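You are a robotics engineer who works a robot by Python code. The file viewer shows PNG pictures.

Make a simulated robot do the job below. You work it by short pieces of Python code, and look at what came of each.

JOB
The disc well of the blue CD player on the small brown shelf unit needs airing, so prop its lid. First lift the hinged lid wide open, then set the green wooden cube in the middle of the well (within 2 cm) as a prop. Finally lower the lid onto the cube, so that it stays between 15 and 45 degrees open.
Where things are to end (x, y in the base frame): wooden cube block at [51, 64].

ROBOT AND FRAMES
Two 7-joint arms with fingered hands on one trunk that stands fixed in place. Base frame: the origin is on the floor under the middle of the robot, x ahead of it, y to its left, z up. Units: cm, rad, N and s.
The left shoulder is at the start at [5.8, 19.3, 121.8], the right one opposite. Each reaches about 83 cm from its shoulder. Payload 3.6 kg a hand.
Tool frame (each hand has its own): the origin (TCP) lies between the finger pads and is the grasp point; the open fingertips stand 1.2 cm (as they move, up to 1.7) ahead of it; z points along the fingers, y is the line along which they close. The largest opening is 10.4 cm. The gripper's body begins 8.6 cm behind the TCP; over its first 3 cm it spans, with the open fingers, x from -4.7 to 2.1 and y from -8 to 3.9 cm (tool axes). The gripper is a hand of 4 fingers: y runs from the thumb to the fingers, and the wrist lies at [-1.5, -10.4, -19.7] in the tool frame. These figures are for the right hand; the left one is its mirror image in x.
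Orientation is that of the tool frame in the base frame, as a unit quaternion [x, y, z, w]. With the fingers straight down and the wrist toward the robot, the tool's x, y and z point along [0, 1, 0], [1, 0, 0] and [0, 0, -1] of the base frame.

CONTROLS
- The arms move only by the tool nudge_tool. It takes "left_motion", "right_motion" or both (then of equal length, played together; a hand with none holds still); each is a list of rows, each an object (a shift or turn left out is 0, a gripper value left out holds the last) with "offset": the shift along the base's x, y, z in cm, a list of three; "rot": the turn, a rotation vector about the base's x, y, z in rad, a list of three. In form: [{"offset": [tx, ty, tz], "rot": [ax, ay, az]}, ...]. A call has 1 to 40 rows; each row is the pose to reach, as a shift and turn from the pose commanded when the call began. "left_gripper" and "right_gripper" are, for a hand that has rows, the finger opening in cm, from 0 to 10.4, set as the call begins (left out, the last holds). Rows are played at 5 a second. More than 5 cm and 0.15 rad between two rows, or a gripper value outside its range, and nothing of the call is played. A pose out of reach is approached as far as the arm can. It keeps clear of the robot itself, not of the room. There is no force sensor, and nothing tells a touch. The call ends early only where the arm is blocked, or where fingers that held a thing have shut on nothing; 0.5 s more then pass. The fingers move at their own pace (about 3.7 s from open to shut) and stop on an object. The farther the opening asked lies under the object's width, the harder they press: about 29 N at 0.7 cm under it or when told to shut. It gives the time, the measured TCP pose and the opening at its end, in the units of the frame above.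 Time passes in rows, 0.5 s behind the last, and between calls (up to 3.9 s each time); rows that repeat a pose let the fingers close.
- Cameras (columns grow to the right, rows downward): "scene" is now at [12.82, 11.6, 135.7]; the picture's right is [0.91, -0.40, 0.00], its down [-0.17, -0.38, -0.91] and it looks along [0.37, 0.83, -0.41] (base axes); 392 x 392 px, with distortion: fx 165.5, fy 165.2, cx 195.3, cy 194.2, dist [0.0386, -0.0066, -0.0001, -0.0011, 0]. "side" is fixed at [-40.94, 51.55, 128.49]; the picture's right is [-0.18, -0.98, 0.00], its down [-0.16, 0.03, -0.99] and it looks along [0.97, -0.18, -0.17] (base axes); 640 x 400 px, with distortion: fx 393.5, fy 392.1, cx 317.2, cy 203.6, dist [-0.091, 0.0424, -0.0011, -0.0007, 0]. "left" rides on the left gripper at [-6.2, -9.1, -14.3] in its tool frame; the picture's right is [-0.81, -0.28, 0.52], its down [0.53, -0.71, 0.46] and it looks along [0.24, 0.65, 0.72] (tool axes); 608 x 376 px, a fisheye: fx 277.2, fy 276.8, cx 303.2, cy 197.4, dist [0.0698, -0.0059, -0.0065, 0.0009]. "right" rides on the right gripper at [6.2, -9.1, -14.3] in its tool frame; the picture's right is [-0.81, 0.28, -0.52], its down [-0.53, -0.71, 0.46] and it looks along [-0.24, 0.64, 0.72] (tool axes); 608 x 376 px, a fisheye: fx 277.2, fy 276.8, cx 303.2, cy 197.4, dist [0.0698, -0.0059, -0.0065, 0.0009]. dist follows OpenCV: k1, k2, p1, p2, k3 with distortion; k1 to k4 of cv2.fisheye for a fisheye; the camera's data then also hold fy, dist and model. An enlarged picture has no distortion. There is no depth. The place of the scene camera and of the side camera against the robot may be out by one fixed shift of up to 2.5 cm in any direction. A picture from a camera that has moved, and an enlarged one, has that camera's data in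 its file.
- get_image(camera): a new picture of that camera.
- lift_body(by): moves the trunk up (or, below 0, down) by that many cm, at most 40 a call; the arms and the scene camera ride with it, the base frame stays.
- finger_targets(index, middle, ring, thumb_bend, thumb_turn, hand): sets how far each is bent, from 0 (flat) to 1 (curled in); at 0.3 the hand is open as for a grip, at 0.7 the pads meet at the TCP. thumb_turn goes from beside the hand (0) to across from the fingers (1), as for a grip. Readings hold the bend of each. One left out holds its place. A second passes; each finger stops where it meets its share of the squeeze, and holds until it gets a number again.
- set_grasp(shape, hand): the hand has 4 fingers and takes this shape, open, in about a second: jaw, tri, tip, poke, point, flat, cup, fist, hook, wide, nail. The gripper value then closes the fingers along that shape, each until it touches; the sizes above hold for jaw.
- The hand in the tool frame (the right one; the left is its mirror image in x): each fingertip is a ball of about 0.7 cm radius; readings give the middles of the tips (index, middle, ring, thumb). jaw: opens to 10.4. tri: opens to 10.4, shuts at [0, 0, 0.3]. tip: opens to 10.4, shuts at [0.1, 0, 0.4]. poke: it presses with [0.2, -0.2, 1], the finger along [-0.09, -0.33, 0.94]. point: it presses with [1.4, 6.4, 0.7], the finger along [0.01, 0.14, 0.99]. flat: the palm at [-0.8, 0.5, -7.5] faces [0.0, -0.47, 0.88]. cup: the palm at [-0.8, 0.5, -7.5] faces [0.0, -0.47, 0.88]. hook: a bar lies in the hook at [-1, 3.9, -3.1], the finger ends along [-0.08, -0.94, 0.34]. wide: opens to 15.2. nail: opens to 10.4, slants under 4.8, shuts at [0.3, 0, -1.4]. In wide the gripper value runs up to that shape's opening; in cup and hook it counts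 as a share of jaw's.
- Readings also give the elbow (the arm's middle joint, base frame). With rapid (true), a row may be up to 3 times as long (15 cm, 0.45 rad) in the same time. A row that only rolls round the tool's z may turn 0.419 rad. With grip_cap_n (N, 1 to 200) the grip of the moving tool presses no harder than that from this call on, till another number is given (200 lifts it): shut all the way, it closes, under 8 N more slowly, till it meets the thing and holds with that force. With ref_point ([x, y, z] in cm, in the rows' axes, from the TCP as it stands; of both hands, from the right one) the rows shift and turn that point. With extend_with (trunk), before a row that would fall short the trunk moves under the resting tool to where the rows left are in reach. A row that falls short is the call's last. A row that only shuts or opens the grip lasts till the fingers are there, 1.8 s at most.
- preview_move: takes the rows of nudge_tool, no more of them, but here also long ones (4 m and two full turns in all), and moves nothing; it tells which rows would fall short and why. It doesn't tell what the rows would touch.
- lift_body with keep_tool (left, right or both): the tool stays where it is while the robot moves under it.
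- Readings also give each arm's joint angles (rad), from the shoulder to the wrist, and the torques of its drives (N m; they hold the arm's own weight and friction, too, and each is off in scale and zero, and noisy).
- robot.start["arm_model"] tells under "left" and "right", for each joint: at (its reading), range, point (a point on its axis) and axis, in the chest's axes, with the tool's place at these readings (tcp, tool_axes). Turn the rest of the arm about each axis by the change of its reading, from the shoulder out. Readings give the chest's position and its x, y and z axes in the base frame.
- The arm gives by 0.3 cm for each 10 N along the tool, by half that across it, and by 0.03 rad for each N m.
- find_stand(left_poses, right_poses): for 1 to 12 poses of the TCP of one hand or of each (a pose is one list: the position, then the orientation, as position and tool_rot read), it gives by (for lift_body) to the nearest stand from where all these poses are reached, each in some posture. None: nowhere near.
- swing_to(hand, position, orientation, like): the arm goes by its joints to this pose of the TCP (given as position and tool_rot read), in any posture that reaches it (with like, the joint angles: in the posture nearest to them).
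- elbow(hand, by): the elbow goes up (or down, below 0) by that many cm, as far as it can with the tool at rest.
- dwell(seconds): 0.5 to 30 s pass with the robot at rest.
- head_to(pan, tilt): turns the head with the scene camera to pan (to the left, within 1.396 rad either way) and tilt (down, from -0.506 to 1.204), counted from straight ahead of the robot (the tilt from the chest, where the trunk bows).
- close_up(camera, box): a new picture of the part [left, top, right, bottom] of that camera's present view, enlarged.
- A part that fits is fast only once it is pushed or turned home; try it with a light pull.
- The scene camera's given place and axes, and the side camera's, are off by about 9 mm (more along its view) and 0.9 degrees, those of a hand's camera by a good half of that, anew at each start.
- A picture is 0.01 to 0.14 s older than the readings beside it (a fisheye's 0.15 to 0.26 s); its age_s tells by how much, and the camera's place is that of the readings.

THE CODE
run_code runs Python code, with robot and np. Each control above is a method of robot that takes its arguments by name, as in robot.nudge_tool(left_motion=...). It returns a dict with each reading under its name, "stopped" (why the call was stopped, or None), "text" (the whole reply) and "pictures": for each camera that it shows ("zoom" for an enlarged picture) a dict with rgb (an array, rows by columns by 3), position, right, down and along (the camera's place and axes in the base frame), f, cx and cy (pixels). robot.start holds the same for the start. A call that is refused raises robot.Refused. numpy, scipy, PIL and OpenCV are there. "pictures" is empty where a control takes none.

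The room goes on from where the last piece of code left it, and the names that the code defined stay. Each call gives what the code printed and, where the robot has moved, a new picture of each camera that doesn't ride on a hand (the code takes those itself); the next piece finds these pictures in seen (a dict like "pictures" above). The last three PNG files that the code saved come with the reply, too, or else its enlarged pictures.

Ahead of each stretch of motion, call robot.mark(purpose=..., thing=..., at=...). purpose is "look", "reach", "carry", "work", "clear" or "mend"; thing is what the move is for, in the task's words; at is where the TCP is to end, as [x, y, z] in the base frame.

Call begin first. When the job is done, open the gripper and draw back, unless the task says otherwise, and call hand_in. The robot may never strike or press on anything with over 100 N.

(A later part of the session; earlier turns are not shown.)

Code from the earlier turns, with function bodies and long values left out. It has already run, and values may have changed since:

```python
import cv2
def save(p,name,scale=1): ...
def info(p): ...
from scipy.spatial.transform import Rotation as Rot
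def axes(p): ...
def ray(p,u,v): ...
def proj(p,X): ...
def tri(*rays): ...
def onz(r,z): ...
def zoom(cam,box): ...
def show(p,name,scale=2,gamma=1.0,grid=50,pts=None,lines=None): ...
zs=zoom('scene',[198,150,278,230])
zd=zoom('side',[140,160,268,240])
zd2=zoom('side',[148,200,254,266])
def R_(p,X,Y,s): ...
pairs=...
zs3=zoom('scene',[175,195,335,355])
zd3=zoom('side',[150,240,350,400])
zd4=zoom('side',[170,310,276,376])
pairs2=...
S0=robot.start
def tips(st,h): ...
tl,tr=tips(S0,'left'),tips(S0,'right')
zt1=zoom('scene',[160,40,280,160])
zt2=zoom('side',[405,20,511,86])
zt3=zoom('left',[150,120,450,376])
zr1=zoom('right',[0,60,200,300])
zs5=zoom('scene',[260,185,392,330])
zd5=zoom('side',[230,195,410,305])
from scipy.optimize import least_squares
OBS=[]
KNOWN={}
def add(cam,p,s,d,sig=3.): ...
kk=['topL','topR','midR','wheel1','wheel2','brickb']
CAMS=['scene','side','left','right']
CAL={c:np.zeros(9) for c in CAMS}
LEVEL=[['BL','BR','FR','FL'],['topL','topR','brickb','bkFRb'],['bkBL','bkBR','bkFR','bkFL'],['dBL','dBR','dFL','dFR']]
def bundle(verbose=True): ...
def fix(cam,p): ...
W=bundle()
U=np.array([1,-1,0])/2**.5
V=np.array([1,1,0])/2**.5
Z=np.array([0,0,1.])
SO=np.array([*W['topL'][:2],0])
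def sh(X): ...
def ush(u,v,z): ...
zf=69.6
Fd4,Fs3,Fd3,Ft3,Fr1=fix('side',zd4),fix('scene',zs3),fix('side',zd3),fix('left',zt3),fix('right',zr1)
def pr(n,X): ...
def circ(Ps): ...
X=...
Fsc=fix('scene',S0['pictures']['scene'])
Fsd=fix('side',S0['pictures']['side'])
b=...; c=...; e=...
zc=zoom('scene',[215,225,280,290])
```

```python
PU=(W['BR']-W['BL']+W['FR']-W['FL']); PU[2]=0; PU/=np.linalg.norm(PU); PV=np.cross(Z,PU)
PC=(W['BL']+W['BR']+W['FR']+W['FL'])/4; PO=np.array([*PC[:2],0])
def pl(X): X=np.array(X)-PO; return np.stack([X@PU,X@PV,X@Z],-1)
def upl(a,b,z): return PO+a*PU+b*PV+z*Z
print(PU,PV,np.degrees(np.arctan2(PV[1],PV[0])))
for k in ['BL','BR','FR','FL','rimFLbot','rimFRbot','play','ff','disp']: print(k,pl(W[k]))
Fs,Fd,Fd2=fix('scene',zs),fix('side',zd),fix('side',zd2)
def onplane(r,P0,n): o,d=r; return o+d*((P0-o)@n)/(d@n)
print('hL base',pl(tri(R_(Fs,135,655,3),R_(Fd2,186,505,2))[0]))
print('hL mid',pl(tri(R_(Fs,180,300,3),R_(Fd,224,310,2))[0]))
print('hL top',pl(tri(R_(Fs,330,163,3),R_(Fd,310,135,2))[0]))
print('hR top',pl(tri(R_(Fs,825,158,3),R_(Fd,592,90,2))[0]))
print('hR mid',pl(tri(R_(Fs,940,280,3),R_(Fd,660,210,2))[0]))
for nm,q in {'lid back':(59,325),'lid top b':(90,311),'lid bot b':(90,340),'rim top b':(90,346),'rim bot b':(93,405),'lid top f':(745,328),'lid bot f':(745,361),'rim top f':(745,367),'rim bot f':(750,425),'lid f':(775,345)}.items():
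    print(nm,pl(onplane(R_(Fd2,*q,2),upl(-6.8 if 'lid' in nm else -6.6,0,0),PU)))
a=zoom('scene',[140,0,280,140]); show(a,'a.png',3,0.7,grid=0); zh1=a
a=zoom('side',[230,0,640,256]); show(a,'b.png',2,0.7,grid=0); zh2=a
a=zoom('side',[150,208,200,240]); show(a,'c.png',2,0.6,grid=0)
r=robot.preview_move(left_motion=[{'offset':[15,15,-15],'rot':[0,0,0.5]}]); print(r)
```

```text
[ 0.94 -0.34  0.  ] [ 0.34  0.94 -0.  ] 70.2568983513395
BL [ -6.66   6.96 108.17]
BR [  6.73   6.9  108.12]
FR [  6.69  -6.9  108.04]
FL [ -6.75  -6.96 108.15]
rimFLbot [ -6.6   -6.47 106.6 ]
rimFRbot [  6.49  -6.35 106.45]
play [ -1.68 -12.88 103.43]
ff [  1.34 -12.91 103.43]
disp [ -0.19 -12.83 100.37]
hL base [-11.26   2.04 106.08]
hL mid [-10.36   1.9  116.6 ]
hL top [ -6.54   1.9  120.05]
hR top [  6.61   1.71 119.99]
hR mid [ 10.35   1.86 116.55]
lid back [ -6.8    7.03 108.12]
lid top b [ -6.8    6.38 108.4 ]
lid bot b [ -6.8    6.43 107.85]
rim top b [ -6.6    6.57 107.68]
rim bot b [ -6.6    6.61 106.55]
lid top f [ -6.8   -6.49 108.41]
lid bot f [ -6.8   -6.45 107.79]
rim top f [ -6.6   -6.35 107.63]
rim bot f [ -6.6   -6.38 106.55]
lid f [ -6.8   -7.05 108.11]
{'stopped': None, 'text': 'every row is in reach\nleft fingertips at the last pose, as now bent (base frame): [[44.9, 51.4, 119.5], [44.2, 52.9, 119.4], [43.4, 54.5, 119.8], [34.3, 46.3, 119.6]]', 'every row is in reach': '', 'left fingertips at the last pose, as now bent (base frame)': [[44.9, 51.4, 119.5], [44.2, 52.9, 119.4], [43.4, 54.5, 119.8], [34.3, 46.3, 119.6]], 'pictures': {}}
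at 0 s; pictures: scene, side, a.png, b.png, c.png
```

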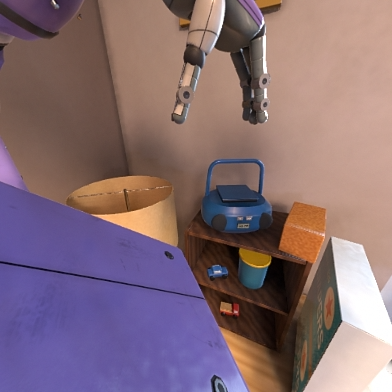

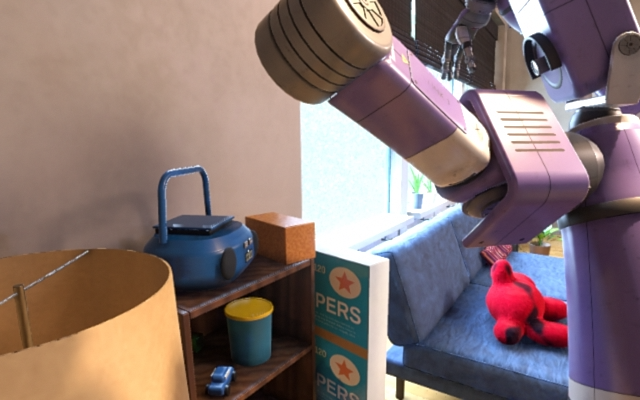

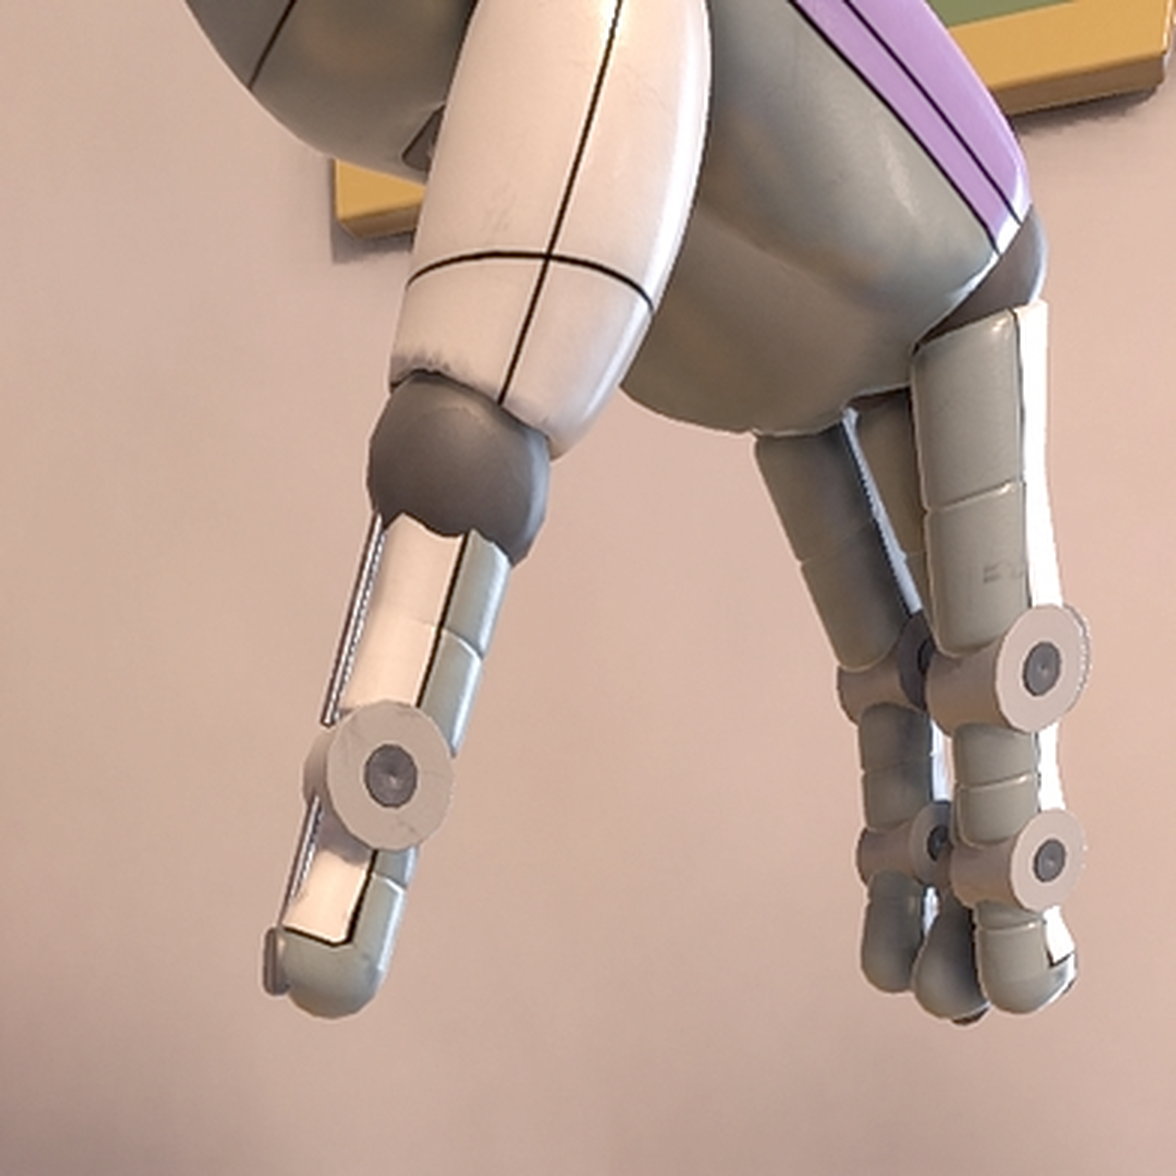

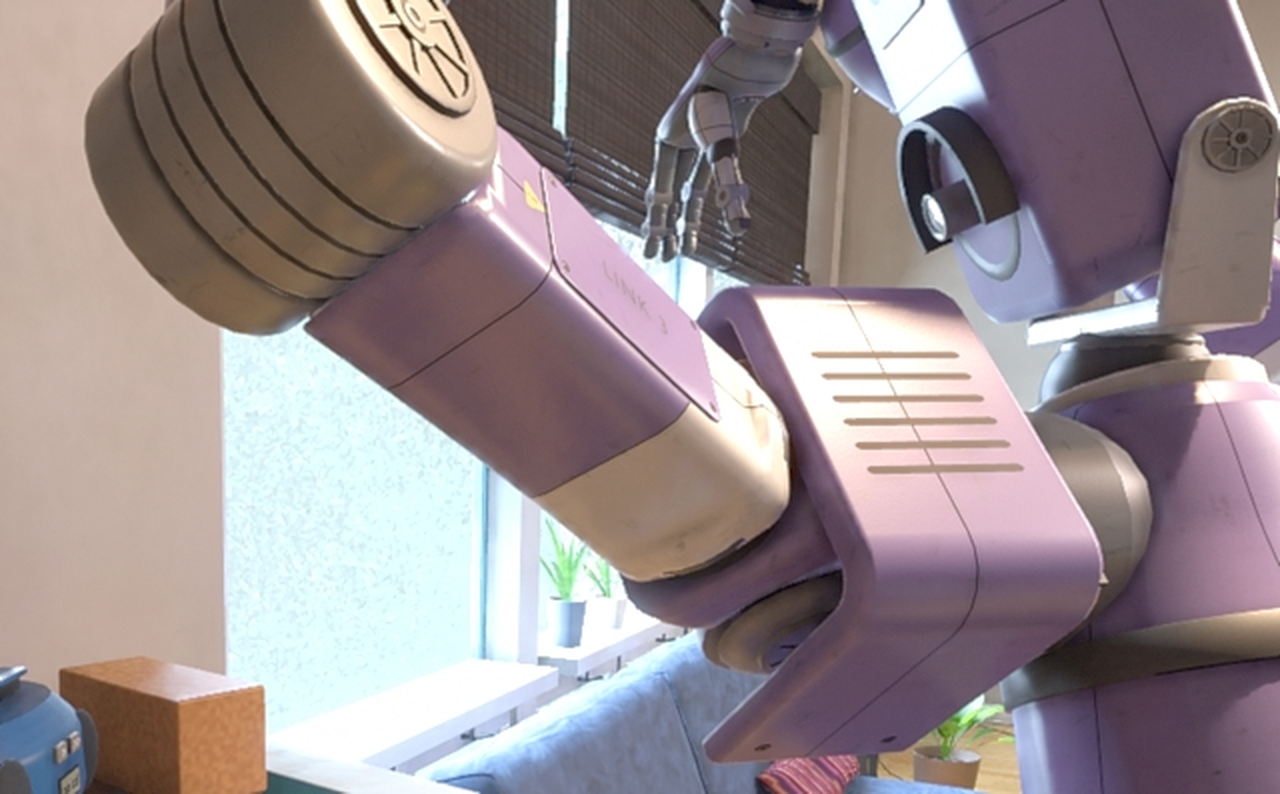

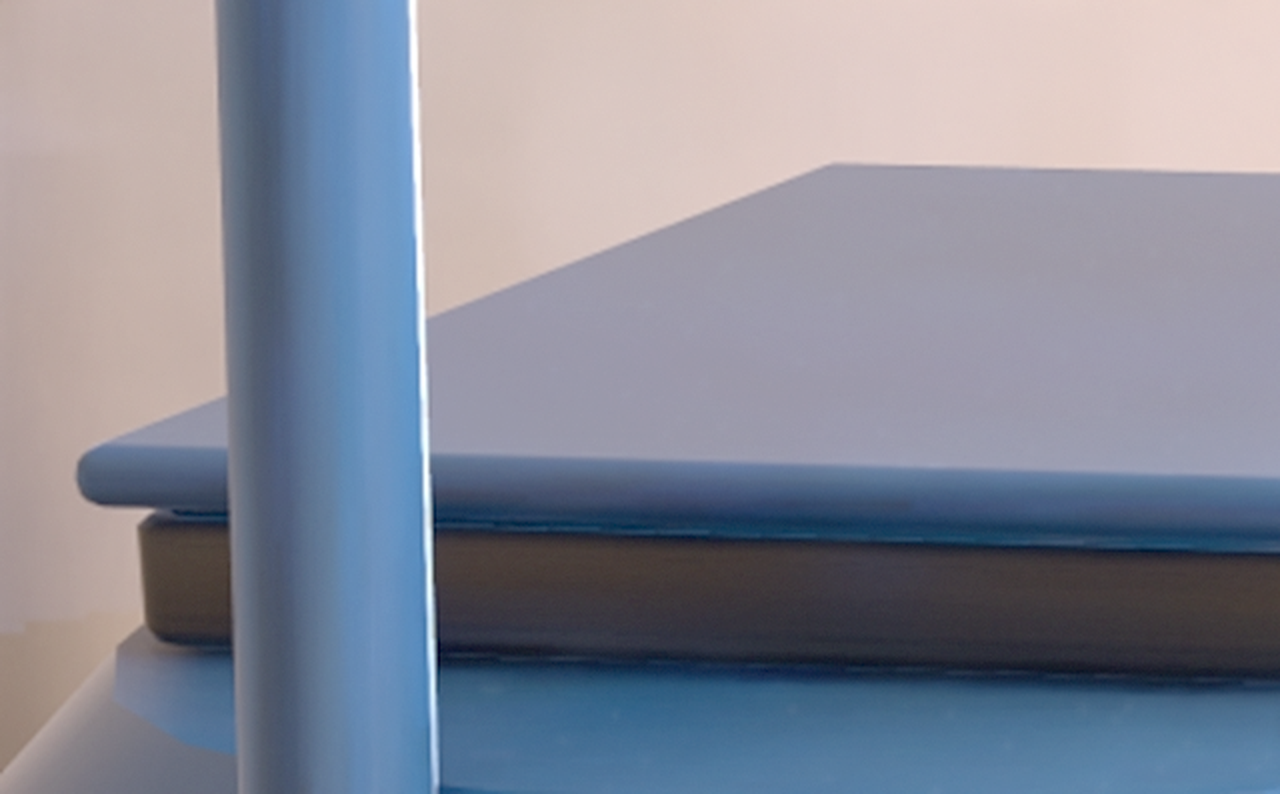

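```python
def pose(st,h='left'): return np.array(st[h+'_position'],float),Rot.from_quat(st[h+'_tool_rot'])
p0,R0=pose(S0)
Fh=fix('scene',zh1)
def tool_at(F,q,s,x,p0,R0): return R0.inv().apply(onplane(R_(F,*q,s),p0+R0.apply([x,0,0]),R0.apply([1,0,0]))-p0)
for nm,q,x in [('idxDIP',(1050,860),-1.4),('idxPIP',(1043,668),-1.7),('idxMCP',(975,270),-0.8),('thIP',(390,775),-0.9),('thMCP',(458,465),0),('thtop',(590,0),-0.3),('back',(790,0),-1)]:
    print(nm,tool_at(Fh,q,3,x,p0,R0))
AM=S0['arm_model']['left']
def fk(q,chest):
    cp,cA=chest
    R=np.eye(3); t=np.zeros(3); pts=[]; axs=[]
    for i in range(7):
        a=np.array(AM['axis'][i]); p=np.array(AM['point'][i]); pts.append(R@p+t); axs.append(R@a)
        Ri=cv2.Rodrigues(a/np.linalg.norm(a)*(q[i]-AM['at'][i]))[0]
        t=t+R@(p-Ri@p); R=R@Ri
    tcp=R@np.array(AM['tcp'])+t; T=R@np.array(AM['tool_axes']).T
    return cp+cA@tcp,cA@T,cp+np.array(pts)@cA.T,np.array(axs)@cA.T
def chest_of(st): return np.array(st['chest position'],float),np.array(st['chest axes'],float).T
q0=np.array(S0['left_joint angles']); print(fk(q0,chest_of(S0))[:3])
def ori(yaw,pitch,roll):
    # tool z at yaw (base), pitched down; roll 0: tool x up (index down), +90: palm up (y down), -90 palm down, 180: index up
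    y,p=np.radians([yaw,pitch]); z=np.array([np.cos(y)*np.cos(p),np.sin(y)*np.cos(p),-np.sin(p)])
    yy=np.array([np.sin(y),-np.cos(y),0]); x=np.cross(yy,z)
    return Rot.from_matrix(np.c_[x,yy,z])*Rot.from_rotvec([0,0,np.radians(roll)])
print(ori(70,0,90).as_matrix())
cube=ush(19.2,25.9,71.6); print(cube)
for yaw,pitch,roll in [(67,30,0),(67,45,0),(60,35,0),(0,30,180),(-23,30,180),(25,50,-90),(25,0,90)]:
    r=robot.find_stand(left_poses=[[*map(float,cube+[0,0,.5]),*map(float,ori(yaw,pitch,roll).as_quat())]]); print(yaw,pitch,roll,r['text'])
for yaw,pitch,roll in [(70,30,0),(70,45,0),(90,35,0),(20,30,180),(70,50,-90),(70,0,90)]:
    r=robot.find_stand(left_poses=[[51,64,109,*map(float,ori(yaw,pitch,roll).as_quat())]]); print('well',yaw,pitch,roll,r['text'])
a=zoom('side',[400,0,544,90]); show(a,'b.png',2,0.6,grid=0); zh3=a
```

```text
idxDIP [-1.4   5.31 -1.27]
idxPIP [-1.7   4.36 -3.64]
idxMCP [-0.8   3.1  -8.09]
thIP [-0.9  -5.31 -1.97]
thMCP [-0.   -3.97 -5.48]
thtop [-0.3  -2.43 -9.85]
back [-1.   -0.18 -9.97]
(array([ 24.59,  34.11, 134.88]), array([[-0.,  1.,  0.],
       [ 1.,  0., -0.],
       [-0.,  0., -1.]]), array([[  5.91,  12.44, 121.84],
       [  5.91,  19.24, 121.84],
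       [  1.74,  26.84, 125.38],
       [ -6.25,  44.42, 135.98],
       [ -0.06,  43.02, 143.27],
       [ 14.1 ,  35.59, 154.58],
       [ 17.41,  35.59, 150.19]]))
[[ 0.94  0.    0.34]
 [-0.34 -0.    0.94]
 [ 0.   -1.   -0.  ]]
[62.12 68.36 71.6 ]
67 30 0 by: -40.0
67 45 0 by: -40.0
60 35 0 by: -40.0
0 30 180 by: -40.0
-23 30 180 by: -40.0
25 50 -90 by: -40.0
25 0 90 by: -40.0
well 70 30 0 by: 0.0
well 70 45 0 by: 0.0
well 90 35 0 by: 0.0
well 20 30 180 by: 0.0
well 70 50 -90 by: 0.0
well 70 0 90 by: 0.0
at 0 s; pictures: scene, side, b.png
```

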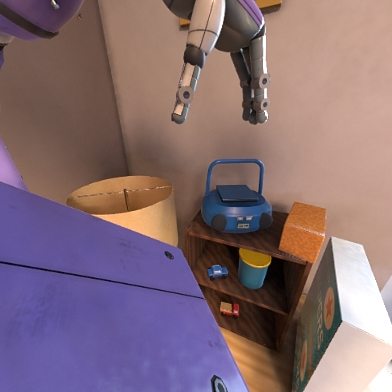

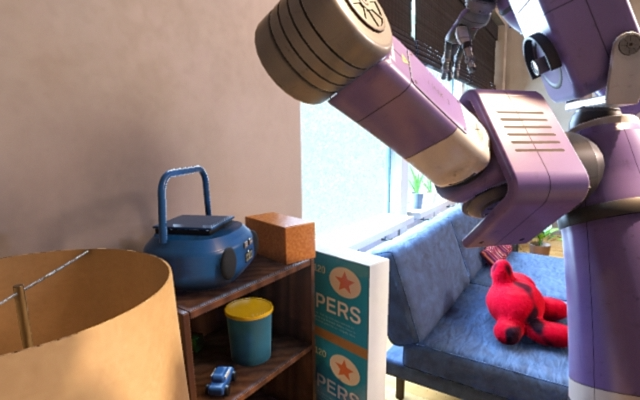

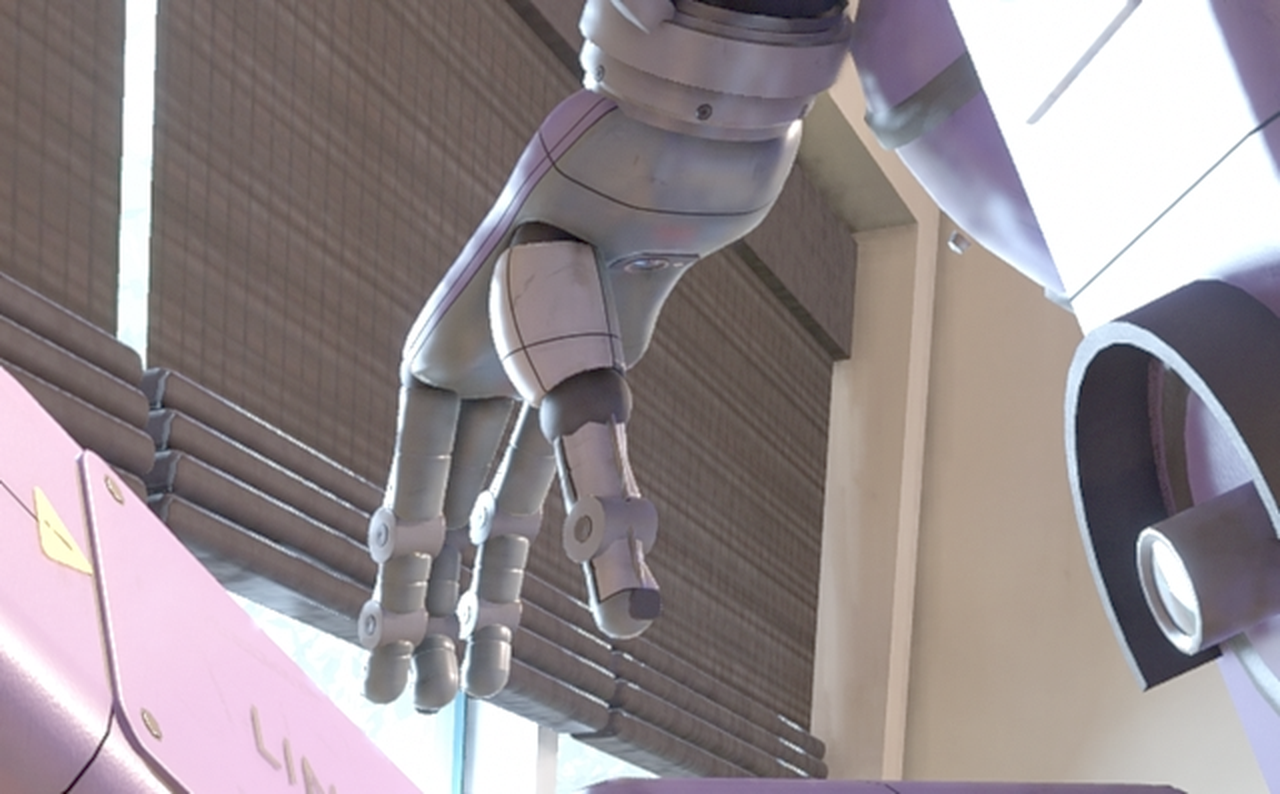

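```python
LO,HI=np.array(AM['range']).T
def ik(p,R,chest,qi,elb=None,w=0.02):
    Rm=R.as_matrix()
    def res(q):
        t,T,pts,_=fk(q,chest); r=[t-p,20*Rot.from_matrix(T@Rm.T).as_rotvec(),w*(q-qi)]
        if elb is not None: r.append(0.02*(pts[3]-elb))
        return np.concatenate(r)
    s=least_squares(res,np.clip(qi,LO+.051,HI-.051),bounds=(LO+.05,HI-.05),max_nfev=60)
    return s.x,np.linalg.norm(s.fun[:6])
def sols(p,R,chest,elb,n=25):
    rng=np.random.default_rng(0); out=[]
    for i in range(n):
        q,e=ik(p,R,chest,rng.uniform(LO,HI),elb,w=1e-4)
        if e<0.1 and not any(np.abs(q-o).max()<0.15 for o in out): out.append(q)
    return out
ch=chest_of(S0); print('now',q0)
tipF=np.array([1.3,10.6,-1.9])
for nm,R in [('palmup',ori(70,-42,90)),('palmup60',ori(60,-42,90)),('palmdown',ori(70,82,-90))]:
    p=upl(0,-10.5,108.5)-R.apply(tipF)
    print(nm,p,'turn',np.degrees((R*R0.inv()).magnitude()))
    for elb in ([15,35,95],[5,50,115],[10,42,140]):
        for q in sols(p,R,ch,np.array(elb),14): print('  ',elb,q,fk(q,ch)[2][3])
chL=(np.array([12,0,83.]),Rot.from_rotvec([0,0.7,0]).as_matrix())
R=ori(57,43,0)
for elb in ([25,40,60],):
    for q in sols(cube,R,chL,np.array(elb),20): print('cube  ',elb,q,fk(q,chL)[2][3])
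R=ori(65,43,0)
for elb in ([15,35,95],[5,50,115]):
    for q in sols(upl(0,0,109),R,ch,np.array(elb),14): print('well  ',elb,q,fk(q,ch)[2][3])
```

```text
now [ 1.28  2.19  0.09  2.    2.26 -1.59  0.39]
palmup [ 44.51  49.17 117.65] turn 153.07333101024136
   [15, 35, 95] [ 0.65  0.51 -0.02  2.09  2.17  1.5   0.9 ] [15.27 34.44 96.09]
   [15, 35, 95] [-0.44  2.39  0.2   2.09 -2.59  1.96  2.55] [ 25.12  40.24 134.96]
   [15, 35, 95] [ 0.65  0.51 -0.02  2.09 -0.97 -1.5  -2.24] [15.27 34.44 96.09]
   [15, 35, 95] [-0.44  2.38  0.2   2.09  0.55 -1.96 -0.59] [ 25.11  40.25 134.94]
   [5, 50, 115] [ 0.92  1.08 -0.63  2.09  2.59  1.96  1.37] [ 15.83  46.03 108.97]
   [5, 50, 115] [-0.44  2.38  0.2   2.09 -2.59  1.96  2.55] [ 25.09  40.27 134.95]
   [5, 50, 115] [ 0.92  1.08 -0.63  2.09 -0.56 -1.96 -1.77] [ 15.83  46.03 108.98]
   [5, 50, 115] [-0.44  2.38  0.2   2.09  0.55 -1.96 -0.59] [ 25.08  40.28 134.94]
   [10, 42, 140] [ 0.92  1.09 -0.63  2.09  2.59  1.96  1.37] [ 15.82  46.06 109.03]
   [10, 42, 140] [-0.44  2.39  0.2   2.09 -2.59  1.96  2.55] [ 25.12  40.22 134.98]
   [10, 42, 140] [ 0.92  1.09 -0.63  2.09 -0.55 -1.96 -1.77] [ 15.83  46.07 109.04]
   [10, 42, 140] [-0.44  2.39  0.2   2.09  0.56 -1.96 -0.59] [ 25.12  40.23 134.97]
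palmup60 [ 43.71  49.8  117.65] turn 156.59033388923018
   [15, 35, 95] [0.5  0.49 0.15 2.23 2.33 1.31 0.84] [11.34 34.27 94.89]
   [15, 35, 95] [ 2.44 -0.35  2.45  2.22 -2.29  1.06 -2.64] [ 33.75  10.27 133.07]
   [15, 35, 95] [-0.32  2.32  0.04  2.22 -2.81  1.89  2.56] [ 22.22  42.07 135.78]
   [15, 35, 95] [ 0.5   0.49  0.15  2.22 -0.81 -1.31 -2.3 ] [11.34 34.27 94.89]
   [15, 35, 95] [-1.1   1.76  1.15  2.22 -0.2  -1.93 -1.29] [ 14.36  49.41 121.15]
   [5, 50, 115] [ 0.81  1.3  -0.63  2.23  2.73  1.84  1.56] [ 11.97  48.84 113.52]
   [5, 50, 115] [ 2.5  -0.28  2.52  2.23 -2.29  1.13 -2.71] [ 33.56  12.23 134.8 ]
   [5, 50, 115] [-0.32  2.32  0.04  2.23 -2.81  1.88  2.56] [ 22.2   42.08 135.79]
   [5, 50, 115] [ 0.81  1.3  -0.63  2.22 -0.41 -1.84 -1.58] [ 11.98  48.83 113.52]
   [5, 50, 115] [-1.1   1.76  1.15  2.23 -0.2  -1.93 -1.29] [ 14.35  49.41 121.15]
   [10, 42, 140] [ 1.19  1.38 -1.07  2.22  2.81  1.88  1.68] [ 12.88  49.37 116.8 ]
   [10, 42, 140] [ 2.5  -0.28  2.52  2.23 -2.29  1.13 -2.71] [ 33.55  12.22 134.82]
   [10, 42, 140] [-0.32  2.32  0.04  2.23 -2.81  1.88  2.56] [ 22.22  42.05 135.83]
   [10, 42, 140] [ 2.5   1.3  -2.52  2.22 -0.09 -1.95 -1.14] [ 15.82  48.82 124.76]
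   [10, 42, 140] [-0.33  2.22  0.1   2.23  0.25 -1.91 -0.68] [ 20.91  43.88 134.08]
palmdown [ 45.4   44.01 105.14] turn 70.23677988206313
   [15, 35, 95] [ 1.47  1.29 -0.94  2.06  0.72 -1.96  1.7 ] [ 16.18  48.6  118.1 ]
   [15, 35, 95] [ 1.48  1.29 -0.94  2.06 -2.42  1.96 -1.44] [ 16.18  48.61 118.11]
   [15, 35, 95] [ 2.69 -0.35  2.35  2.06 -1.79 -0.13 -0.29] [ 30.05  10.47 139.79]
   [15, 35, 95] [-1.1   1.8   1.55  2.06  0.84 -1.85  1.82] [ 15.91  48.93 122.37]
   [15, 35, 95] [-1.1   1.8   1.55  2.06 -2.3   1.85 -1.32] [ 15.9   48.94 122.37]
   [15, 35, 95] [ 1.05  0.13  0.36  2.06  2.42  1.96 -2.86] [26.41 24.17 98.67]
   [15, 35, 95] [ 2.69 -0.35  2.34  2.06  1.35  0.13  2.85] [ 30.05  10.47 139.79]
   [5, 50, 115] [ 1.48  1.29 -0.95  2.06  0.72 -1.96  1.7 ] [ 16.19  48.61 118.14]
   [5, 50, 115] [ 1.48  1.29 -0.95  2.06 -2.42  1.96 -1.44] [ 16.19  48.61 118.15]
   [5, 50, 115] [ 2.77 -0.27  2.44  2.06 -2.81 -0.03  0.67] [ 29.11  12.68 141.86]
   [5, 50, 115] [-1.1   1.8   1.55  2.06  0.84 -1.85  1.82] [ 15.89  48.94 122.37]
   [5, 50, 115] [-1.1   1.8   1.55  2.06 -2.3   1.85 -1.32] [ 15.89  48.94 122.37]
   [5, 50, 115] [ 1.05  0.13  0.36  2.06  2.42  1.96 -2.86] [26.4  24.19 98.66]
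   [5, 50, 115] [ 2.73 -0.32  2.39  2.06  1.22  0.08  2.95] [ 29.61  11.48 140.81]
   [10, 42, 140] [ 2.82  1.21 -2.52  2.06  1.02 -1.63  1.98] [ 16.02  47.86 129.6 ]
   [10, 42, 140] [ 2.82  1.21 -2.52  2.06 -2.13  1.63 -1.16] [ 16.02  47.87 129.61]
   [10, 42, 140] [ 2.77 -0.27  2.44  2.06 -2.81 -0.03  0.67] [ 29.1   12.69 141.87]
   [10, 42, 140] [-0.05  2.26  0.14  2.06  1.2  -1.29  2.15] [ 17.53  42.98 138.67]
   [10, 42, 140] [-0.06  2.25  0.15  2.06 -1.95  1.3  -0.99] [ 17.42  43.24 138.37]
   [10, 42, 140] [ 1.05  0.12  0.36  2.06  2.42  1.96 -2.86] [26.43 24.16 98.68]
   [10, 42, 140] [ 2.73 -0.31  2.4   2.06  1.21  0.07  2.95] [ 29.55  11.61 140.94]
cube   [25, 40, 60] [ 1.57  0.87  0.43  1.08 -2.43  1.35  1.56] [29.8  43.95 71.34]
cube   [25, 40, 60] [ 1.57  0.87  0.43  1.08  0.71 -1.35 -1.58] [29.8  43.95 71.35]
cube   [25, 40, 60] [-1.1   1.71  2.02  1.07 -1.49  0.78  1.83] [20.67 49.77 81.34]
cube   [25, 40, 60] [-1.1   1.71  2.02  1.07  1.65 -0.78 -1.31] [20.67 49.77 81.34]
cube   [25, 40, 60] [ 0.17  2.15 -0.27  1.07 -2.81 -0.41 -2.23] [24.26 45.74 94.57]
cube   [25, 40, 60] [ 1.5   0.99  0.27  1.08 -2.25  1.26  1.66] [27.32 45.72 72.14]
cube   [25, 40, 60] [2.13 0.45 1.23 1.08 2.81 1.48 0.91] [40.26 35.37 78.97]
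well   [15, 35, 95] [ 1.03  0.69  0.62  1.51  0.51 -1.46 -1.37] [ 21.09  40.43 104.46]
well   [15, 35, 95] [ 1.02  0.7   0.61  1.51 -2.62  1.45  1.78] [ 20.85  40.62 104.48]
well   [15, 35, 95] [ 0.14  2.18 -0.43  1.51 -2.81 -0.02 -2.2 ] [ 12.98  45.55 137.33]
well   [15, 35, 95] [ 2.83  1.62 -2.32  1.51 -1.92  0.7   2.45] [  7.84  50.51 121.04]
well   [5, 50, 115] [ 2.62  0.33  2.13  1.51 -1.11 -0.88 -2.95] [ 29.79  31.83 137.75]
well   [5, 50, 115] [ 0.43  1.36  0.28  1.51 -2.04  0.88  2.34] [  8.79  49.93 116.22]
well   [5, 50, 115] [ 0.43  1.36  0.28  1.51  1.11 -0.88 -0.8 ] [  8.79  49.93 116.22]
well   [5, 50, 115] [ 0.14  2.18 -0.43  1.51 -2.81 -0.02 -2.2 ] [ 12.97  45.55 137.33]
well   [5, 50, 115] [ 1.37  1.61 -0.94  1.51 -1.88  0.64  2.48] [  7.72  50.51 122.68]
well   [5, 50, 115] [ 2.92  1.62 -2.4   1.51 -1.92  0.71  2.45] [  7.83  50.5  120.83]
at 0 s; pictures: none, as the robot has not moved
```

```python
def handR(yaw,pitch,roll,ang):
    # a direction in the tool's y-z plane (ang deg from z toward y) points along yaw/pitch
    return ori(yaw,pitch,roll)*Rot.from_rotvec([np.radians(ang),0,0])
R1=handR(60,20,0,55); print(R1.apply([0,np.sin(np.radians(55)),np.cos(np.radians(55))]))
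pre=upl(0,-10,108.3)-R1.apply([-1.2,9.8,-1.8])
robot.mark(purpose='reach',thing='lid of the blue CD player',at=[float(x) for x in pre])
st=robot.finger_targets(index=0.05,middle=0.95,ring=0.95,hand='left'); print(st['text'])
p0,R0=pose(st); tipI=np.array(st['left_fingertips'][0])
pre=upl(0,-10,108.3)-R1.apply(tipI); print(pre,np.degrees((R1*R0.inv()).magnitude()))
q=np.array(st['left_joint angles']); ch=chest_of(st)
rv=(R1*R0.inv()).as_rotvec()
for s in np.linspace(0,1,11):
    R=Rot.from_rotvec(rv*s)*R0; p=p0+(pre-p0)*s
    q,e=ik(p,R,ch,q); pts=fk(q,ch)[2]; print(round(s,1),q,round(e,2),'elb',pts[3],'wr',pts[5],'tip',pl(p+R.apply(tipI)))
a=zoom('scene',[150,0,310,160]); zh4=fix('scene',a); show(zh4,'a.png',3,0.7,grid=0,pts=tips(st,'left'))
```

```text
[ 0.47  0.81 -0.34]
t: 1.3
left_position: [24.45, 34.12, 134.86]
left_tool_rot: [0.707, 0.707, 0.0, 0.0]
left_width: 13.0
left_shape: fingers
left_bend: [0.11, 0.74, 0.73, 0.33, 0.97]
left_fingertips: [[-0.94, 8.52, -1.3], [0.95, 0.38, -0.83], [2.66, 0.43, -0.58], [0.01, -5.89, 0.17]]
left_joint angles: [1.276, 2.194, 0.086, 1.995, 2.26, -1.595, 0.391]
left_joint torques: [-0.71, 4.87, 3.18, -2.35, -0.22, 0.38, 0.01]
left_elbow: [-6.42, 44.31, 136.22]
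right_position: [45.39, 1.76, 142.22]
right_tool_rot: [0.708, 0.707, 0.0, 0.0]
right_width: 10.36
right_shape: jaw
right_bend: [0.3, 0.3, 0.3, 0.3, 0.97]
right_fingertips: [[0.67, 5.84, 0.27], [-1.09, 5.9, 0.35], [-2.8, 5.82, 0.1], [-0.01, -5.91, 0.2]]
right_joint angles: [2.67, 0.127, -1.117, 1.169, 1.422, -2.011, 1.018]
right_joint torques: [16.28, 2.23, 4.18, -1.73, -0.21, 0.18, 0.15]
right_elbow: [28.87, -20.33, 142.63]
trunk travel left (down, up): [-44.8, 8.8]
chest position: [4.08, -0.02, 122.64]
chest axes: [[0.9171, 0.0, -0.3986], [0.0, 1.0, 0.0], [0.3986, 0.0, 0.9171]]
head pan, tilt: [1.154, 0.422]
[ 39.92  52.72 111.32] 79.22281948569493
0.0 [ 1.28  2.19  0.08  2.    2.26 -1.6   0.39] 0.0 elb [ -6.29  44.44 135.91] wr [ 14.    35.62 154.58] tip [ -6.78 -35.13 136.16]
0.1 [ 1.22  2.2   0.06  2.05  2.15 -1.58  0.35] 0.0 elb [ -5.57  44.32 136.71] wr [ 16.56  34.77 152.75] tip [ -5.89 -32.84 133.25]
0.2 [ 1.15  2.21  0.03  2.11  2.03 -1.55  0.34] 0.0 elb [ -4.65  44.14 137.66] wr [ 19.17  33.9  150.52] tip [ -5.05 -30.49 130.34]
0.3 [ 1.06  2.23  0.01  2.16  1.9  -1.51  0.34] 0.0 elb [ -3.42  43.9  138.77] wr [ 21.83  33.06 147.89] tip [ -4.26 -28.08 127.45]
0.4 [ 0.96  2.25 -0.01  2.21  1.76 -1.47  0.37] 0.0 elb [ -1.72  43.59 140.03] wr [ 24.49  32.29 144.85] tip [ -3.53 -25.62 124.57]
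0.5 [ 0.82  2.27 -0.03  2.24  1.61 -1.44  0.42] 0.0 elb [  0.61  43.19 141.33] wr [ 27.15  31.65 141.44] tip [ -2.84 -23.11 121.73]
0.6 [ 0.66  2.29 -0.03  2.26  1.46 -1.42  0.49] 0.0 elb [  3.67  42.7  142.49] wr [ 29.79  31.19 137.66] tip [ -2.19 -20.56 118.93]
0.7 [ 0.47  2.32 -0.03  2.25  1.31 -1.42  0.57] 0.0 elb [  7.48  42.08 143.24] wr [ 32.37  30.94 133.54] tip [ -1.59 -17.96 116.18]
0.8 [ 0.27  2.36 -0.01  2.22  1.18 -1.44  0.66] 0.0 elb [ 11.87  41.28 143.31] wr [ 34.89  30.96 129.11] tip [ -1.03 -15.33 113.49]
0.9 [ 0.06  2.4   0.    2.15  1.07 -1.47  0.74] 0.0 elb [ 16.56  40.27 142.49] wr [ 37.31  31.27 124.43] tip [ -0.5  -12.68 110.86]
1.0 [-0.15  2.45  0.01  2.05  0.99 -1.5   0.8 ] 0.0 elb [ 21.21  39.09 140.66] wr [ 39.64  31.91 119.52] tip [ -0.  -10.  108.3]
at 1 s; pictures: scene, side, a.png
```

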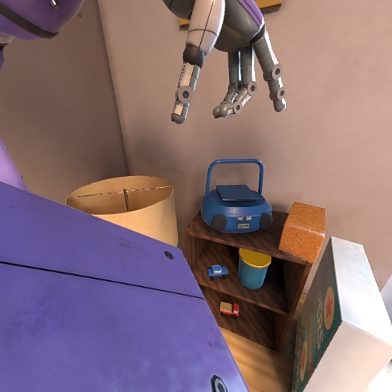

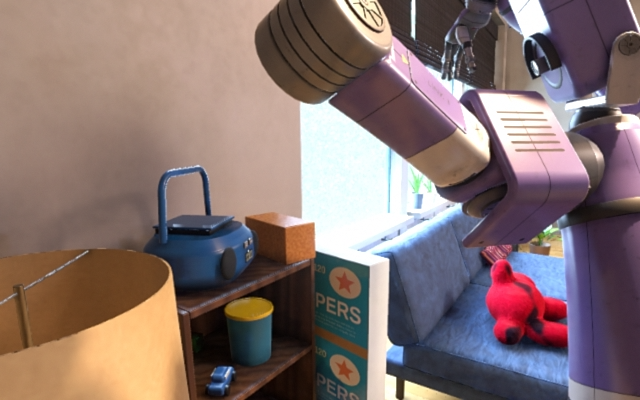

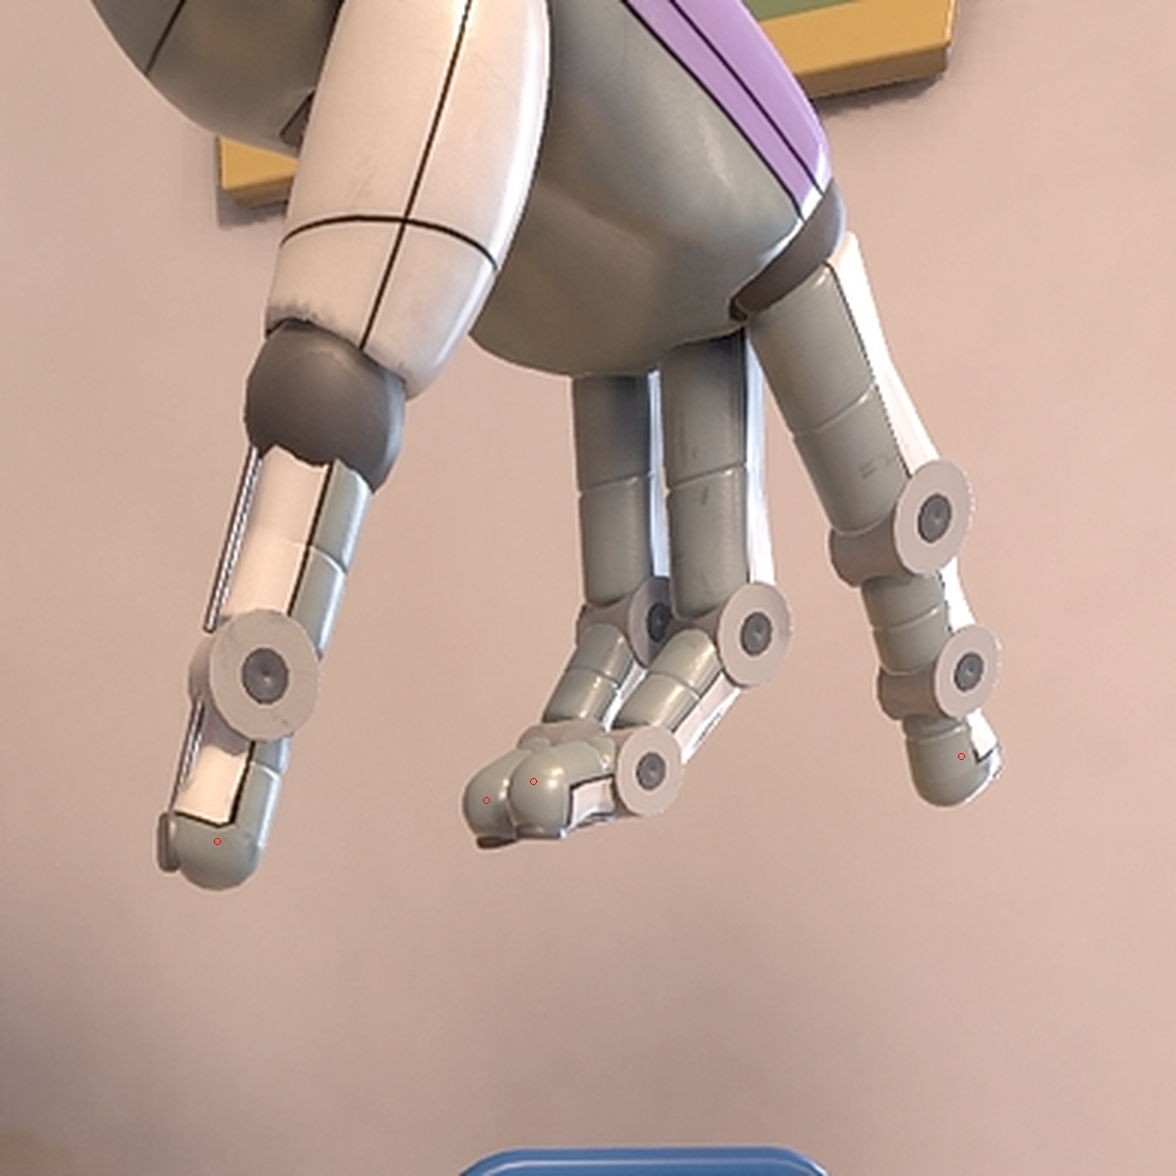

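```python
r=robot.get_image(camera='left'); print(r['text'])
save(r['pictures']['left'],'b.png',2)
a=zoom('scene',[150,0,310,160]); zh4=fix('scene',a); show(zh4,'a.png',3,0.7,grid=0)
```

```text
taken
at 1 s; pictures: b.png, a.png
```

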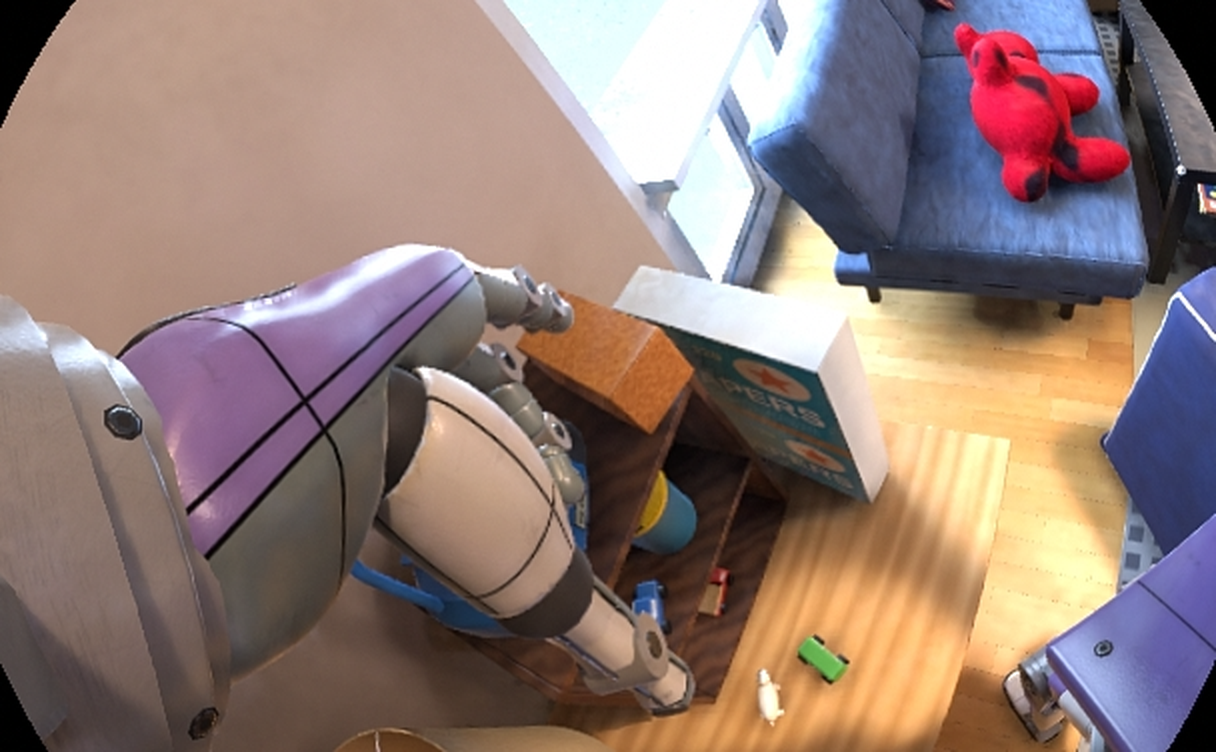

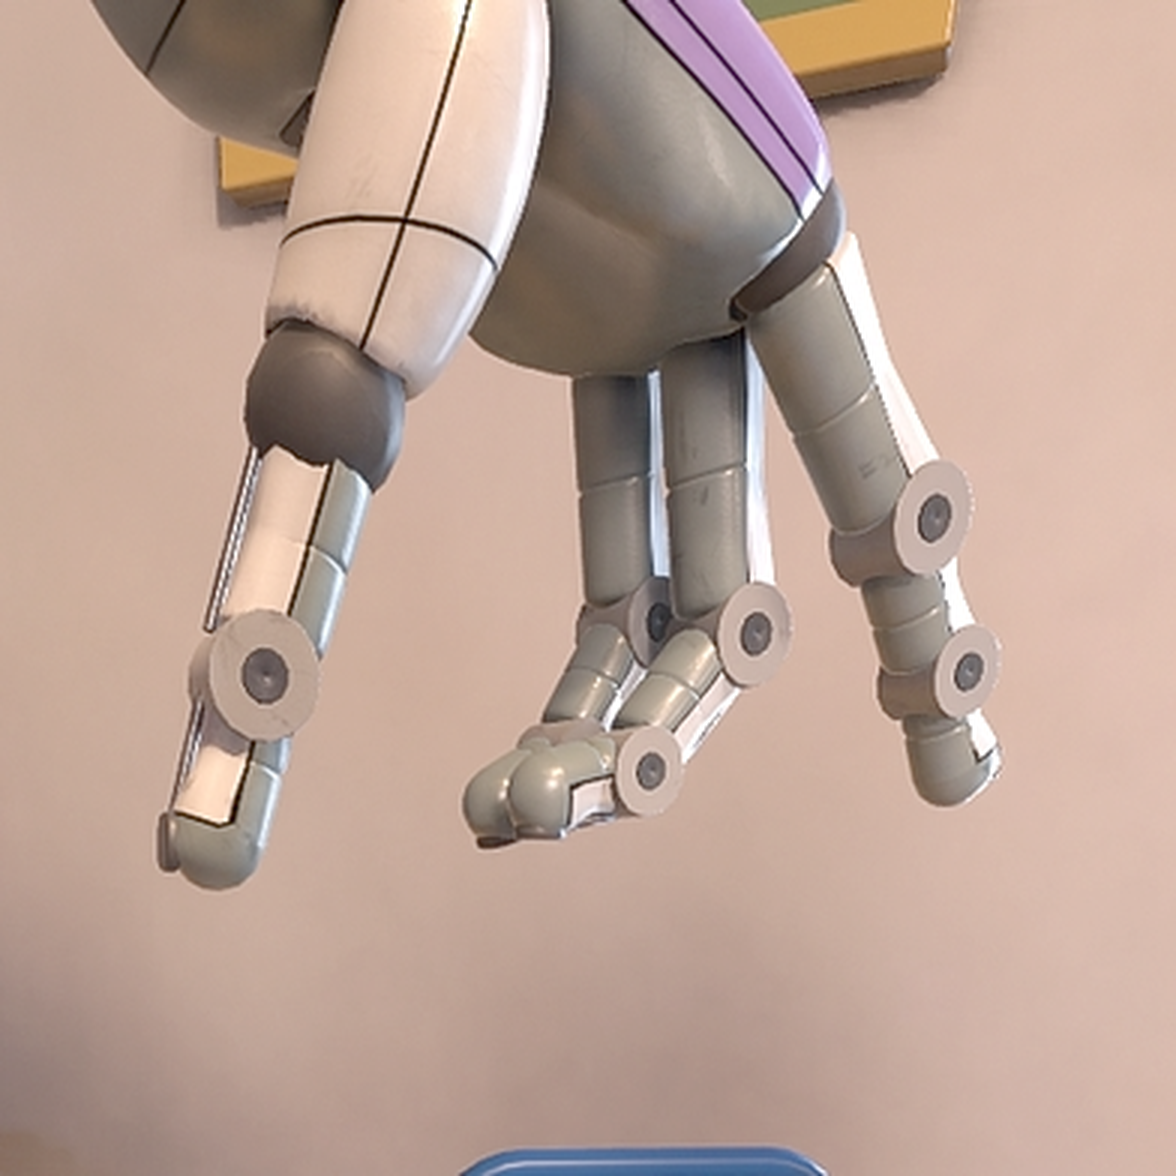

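```python
from scipy.spatial.transform import Slerp
CMD={'p':pose(st)[0],'R':pose(st)[1]}
def mkrows(poses):
    return [{'offset':[float(x) for x in p-CMD['p']],'rot':[float(x) for x in (R*CMD['R'].inv()).as_rotvec()]} for p,R in poses]
def ease(n): s=np.arange(1,n+1)/n; return 0.35*s+0.65*(3*s**2-2*s**3)
def line(pb,Rb,n,pa=None,Ra=None,ref=np.zeros(3)):
    pa=CMD['p'] if pa is None else pa; Ra=CMD['R'] if Ra is None else Ra
    rv=(Rb*Ra.inv()).as_rotvec(); A=pa+Ra.apply(ref); B=pb+Rb.apply(ref); out=[]
    for s in ease(n):
        R=Rot.from_rotvec(rv*s)*Ra; out.append((A+(B-A)*s-R.apply(ref),R))
    return out
def brief(s):
    print('t',s['t'],'stopped',s['stopped'],'pos',s['left_position'],'w',s['left_width'],'bend',s['left_bend'])
    print(' q',s['left_joint angles'],'tau',s['left_joint torques'],'elb',s['left_elbow'],'chest',s['chest position'])
    p,R=pose(s); print(' err',p-CMD['p'],np.degrees((R*CMD['R'].inv()).as_rotvec()))
def play(poses,**kw):
    global st
    st=robot.nudge_tool(left_motion=mkrows(poses),**kw)
    if st['stopped'] is None: CMD['p'],CMD['R']=poses[-1]
    else: print(st['text']); CMD['p'],CMD['R']=pose(st)
    brief(st); return st
def mark(purpose,thing,p): robot.mark(purpose=purpose,thing=thing,at=[float(x) for x in p])
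R1=handR(62,20,0,45); pre=upl(0,-9.0,107.9)-R1.apply(tipI)
ps=line(pre,R1,16,ref=tipI)
r=robot.preview_move(left_motion=mkrows(ps)); print(r['text'])
print('cam',pl(pre+R1.apply([-6.2,-9.1,-14.3])),sh(pre+R1.apply([-6.2,-9.1,-14.3])),'thumb',pl(pre+R1.apply([0,-5.9,0.2])))
if 'every row is in reach' in r['text']:
    mark('reach','lid of the blue CD player',pre); play(ps); print(st['left_fingertips'],pl(tips(st,'left')))
    e1=zoom('side',[180,195,286,261]); show(fix('side',e1),'a.png',2,0.7,grid=0,pts=tips(st,'left'))
    e2=zoom('scene',[200,165,280,245]); show(fix('scene',e2),'b.png',3,0.7,grid=0,pts=tips(st,'left'))
    e3=robot.get_image(camera='left')['pictures']['left']; show(fix('left',e3),'c.png',2,0.7,grid=0,pts=np.r_[tips(st,'left'),[W[k] for k in ['FL','FR','BR','ff','play']]])
```

```text
every row is in reach
left fingertips at the last pose, as now bent (base frame): [[48.2, 55.5, 107.8], [40.7, 54.4, 111.5], [40.9, 55.0, 113.1], [34.4, 53.5, 111.8]]
cam [ -6.41 -30.45 110.36] [ 21.8  -15.2  110.36] thumb [-12.33 -15.56 111.91]
t 5.0 stopped None pos [39.98, 54.77, 110.45] w 13.71 bend [0.05, 0.95, 0.95, 0.3, 0.97]
 q [-0.03, 2.218, -0.021, 2.119, 0.728, -1.506, 0.703] tau [9.48, 7.62, 4.4, -1.49, -0.82, -0.49, -0.01] elb [16.75, 44.54, 137.49] chest [4.04, -0.1, 122.47]
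 err [ 0.03 -0.02 -0.08] [-0.14 -0.18 -0.03]
[[-1.13, 9.14, -1.75], [0.8, -1.26, -4.91], [2.39, -1.49, -5.43], [0.06, -5.93, 0.11]] [[  0.8   -9.07 107.63]
 [ -5.49 -16.59 112.71]
 [ -5.28 -16.58 114.38]
 [-12.27 -15.63 111.9 ]]
at 5 s; pictures: scene, side, a.png, b.png, c.png
```

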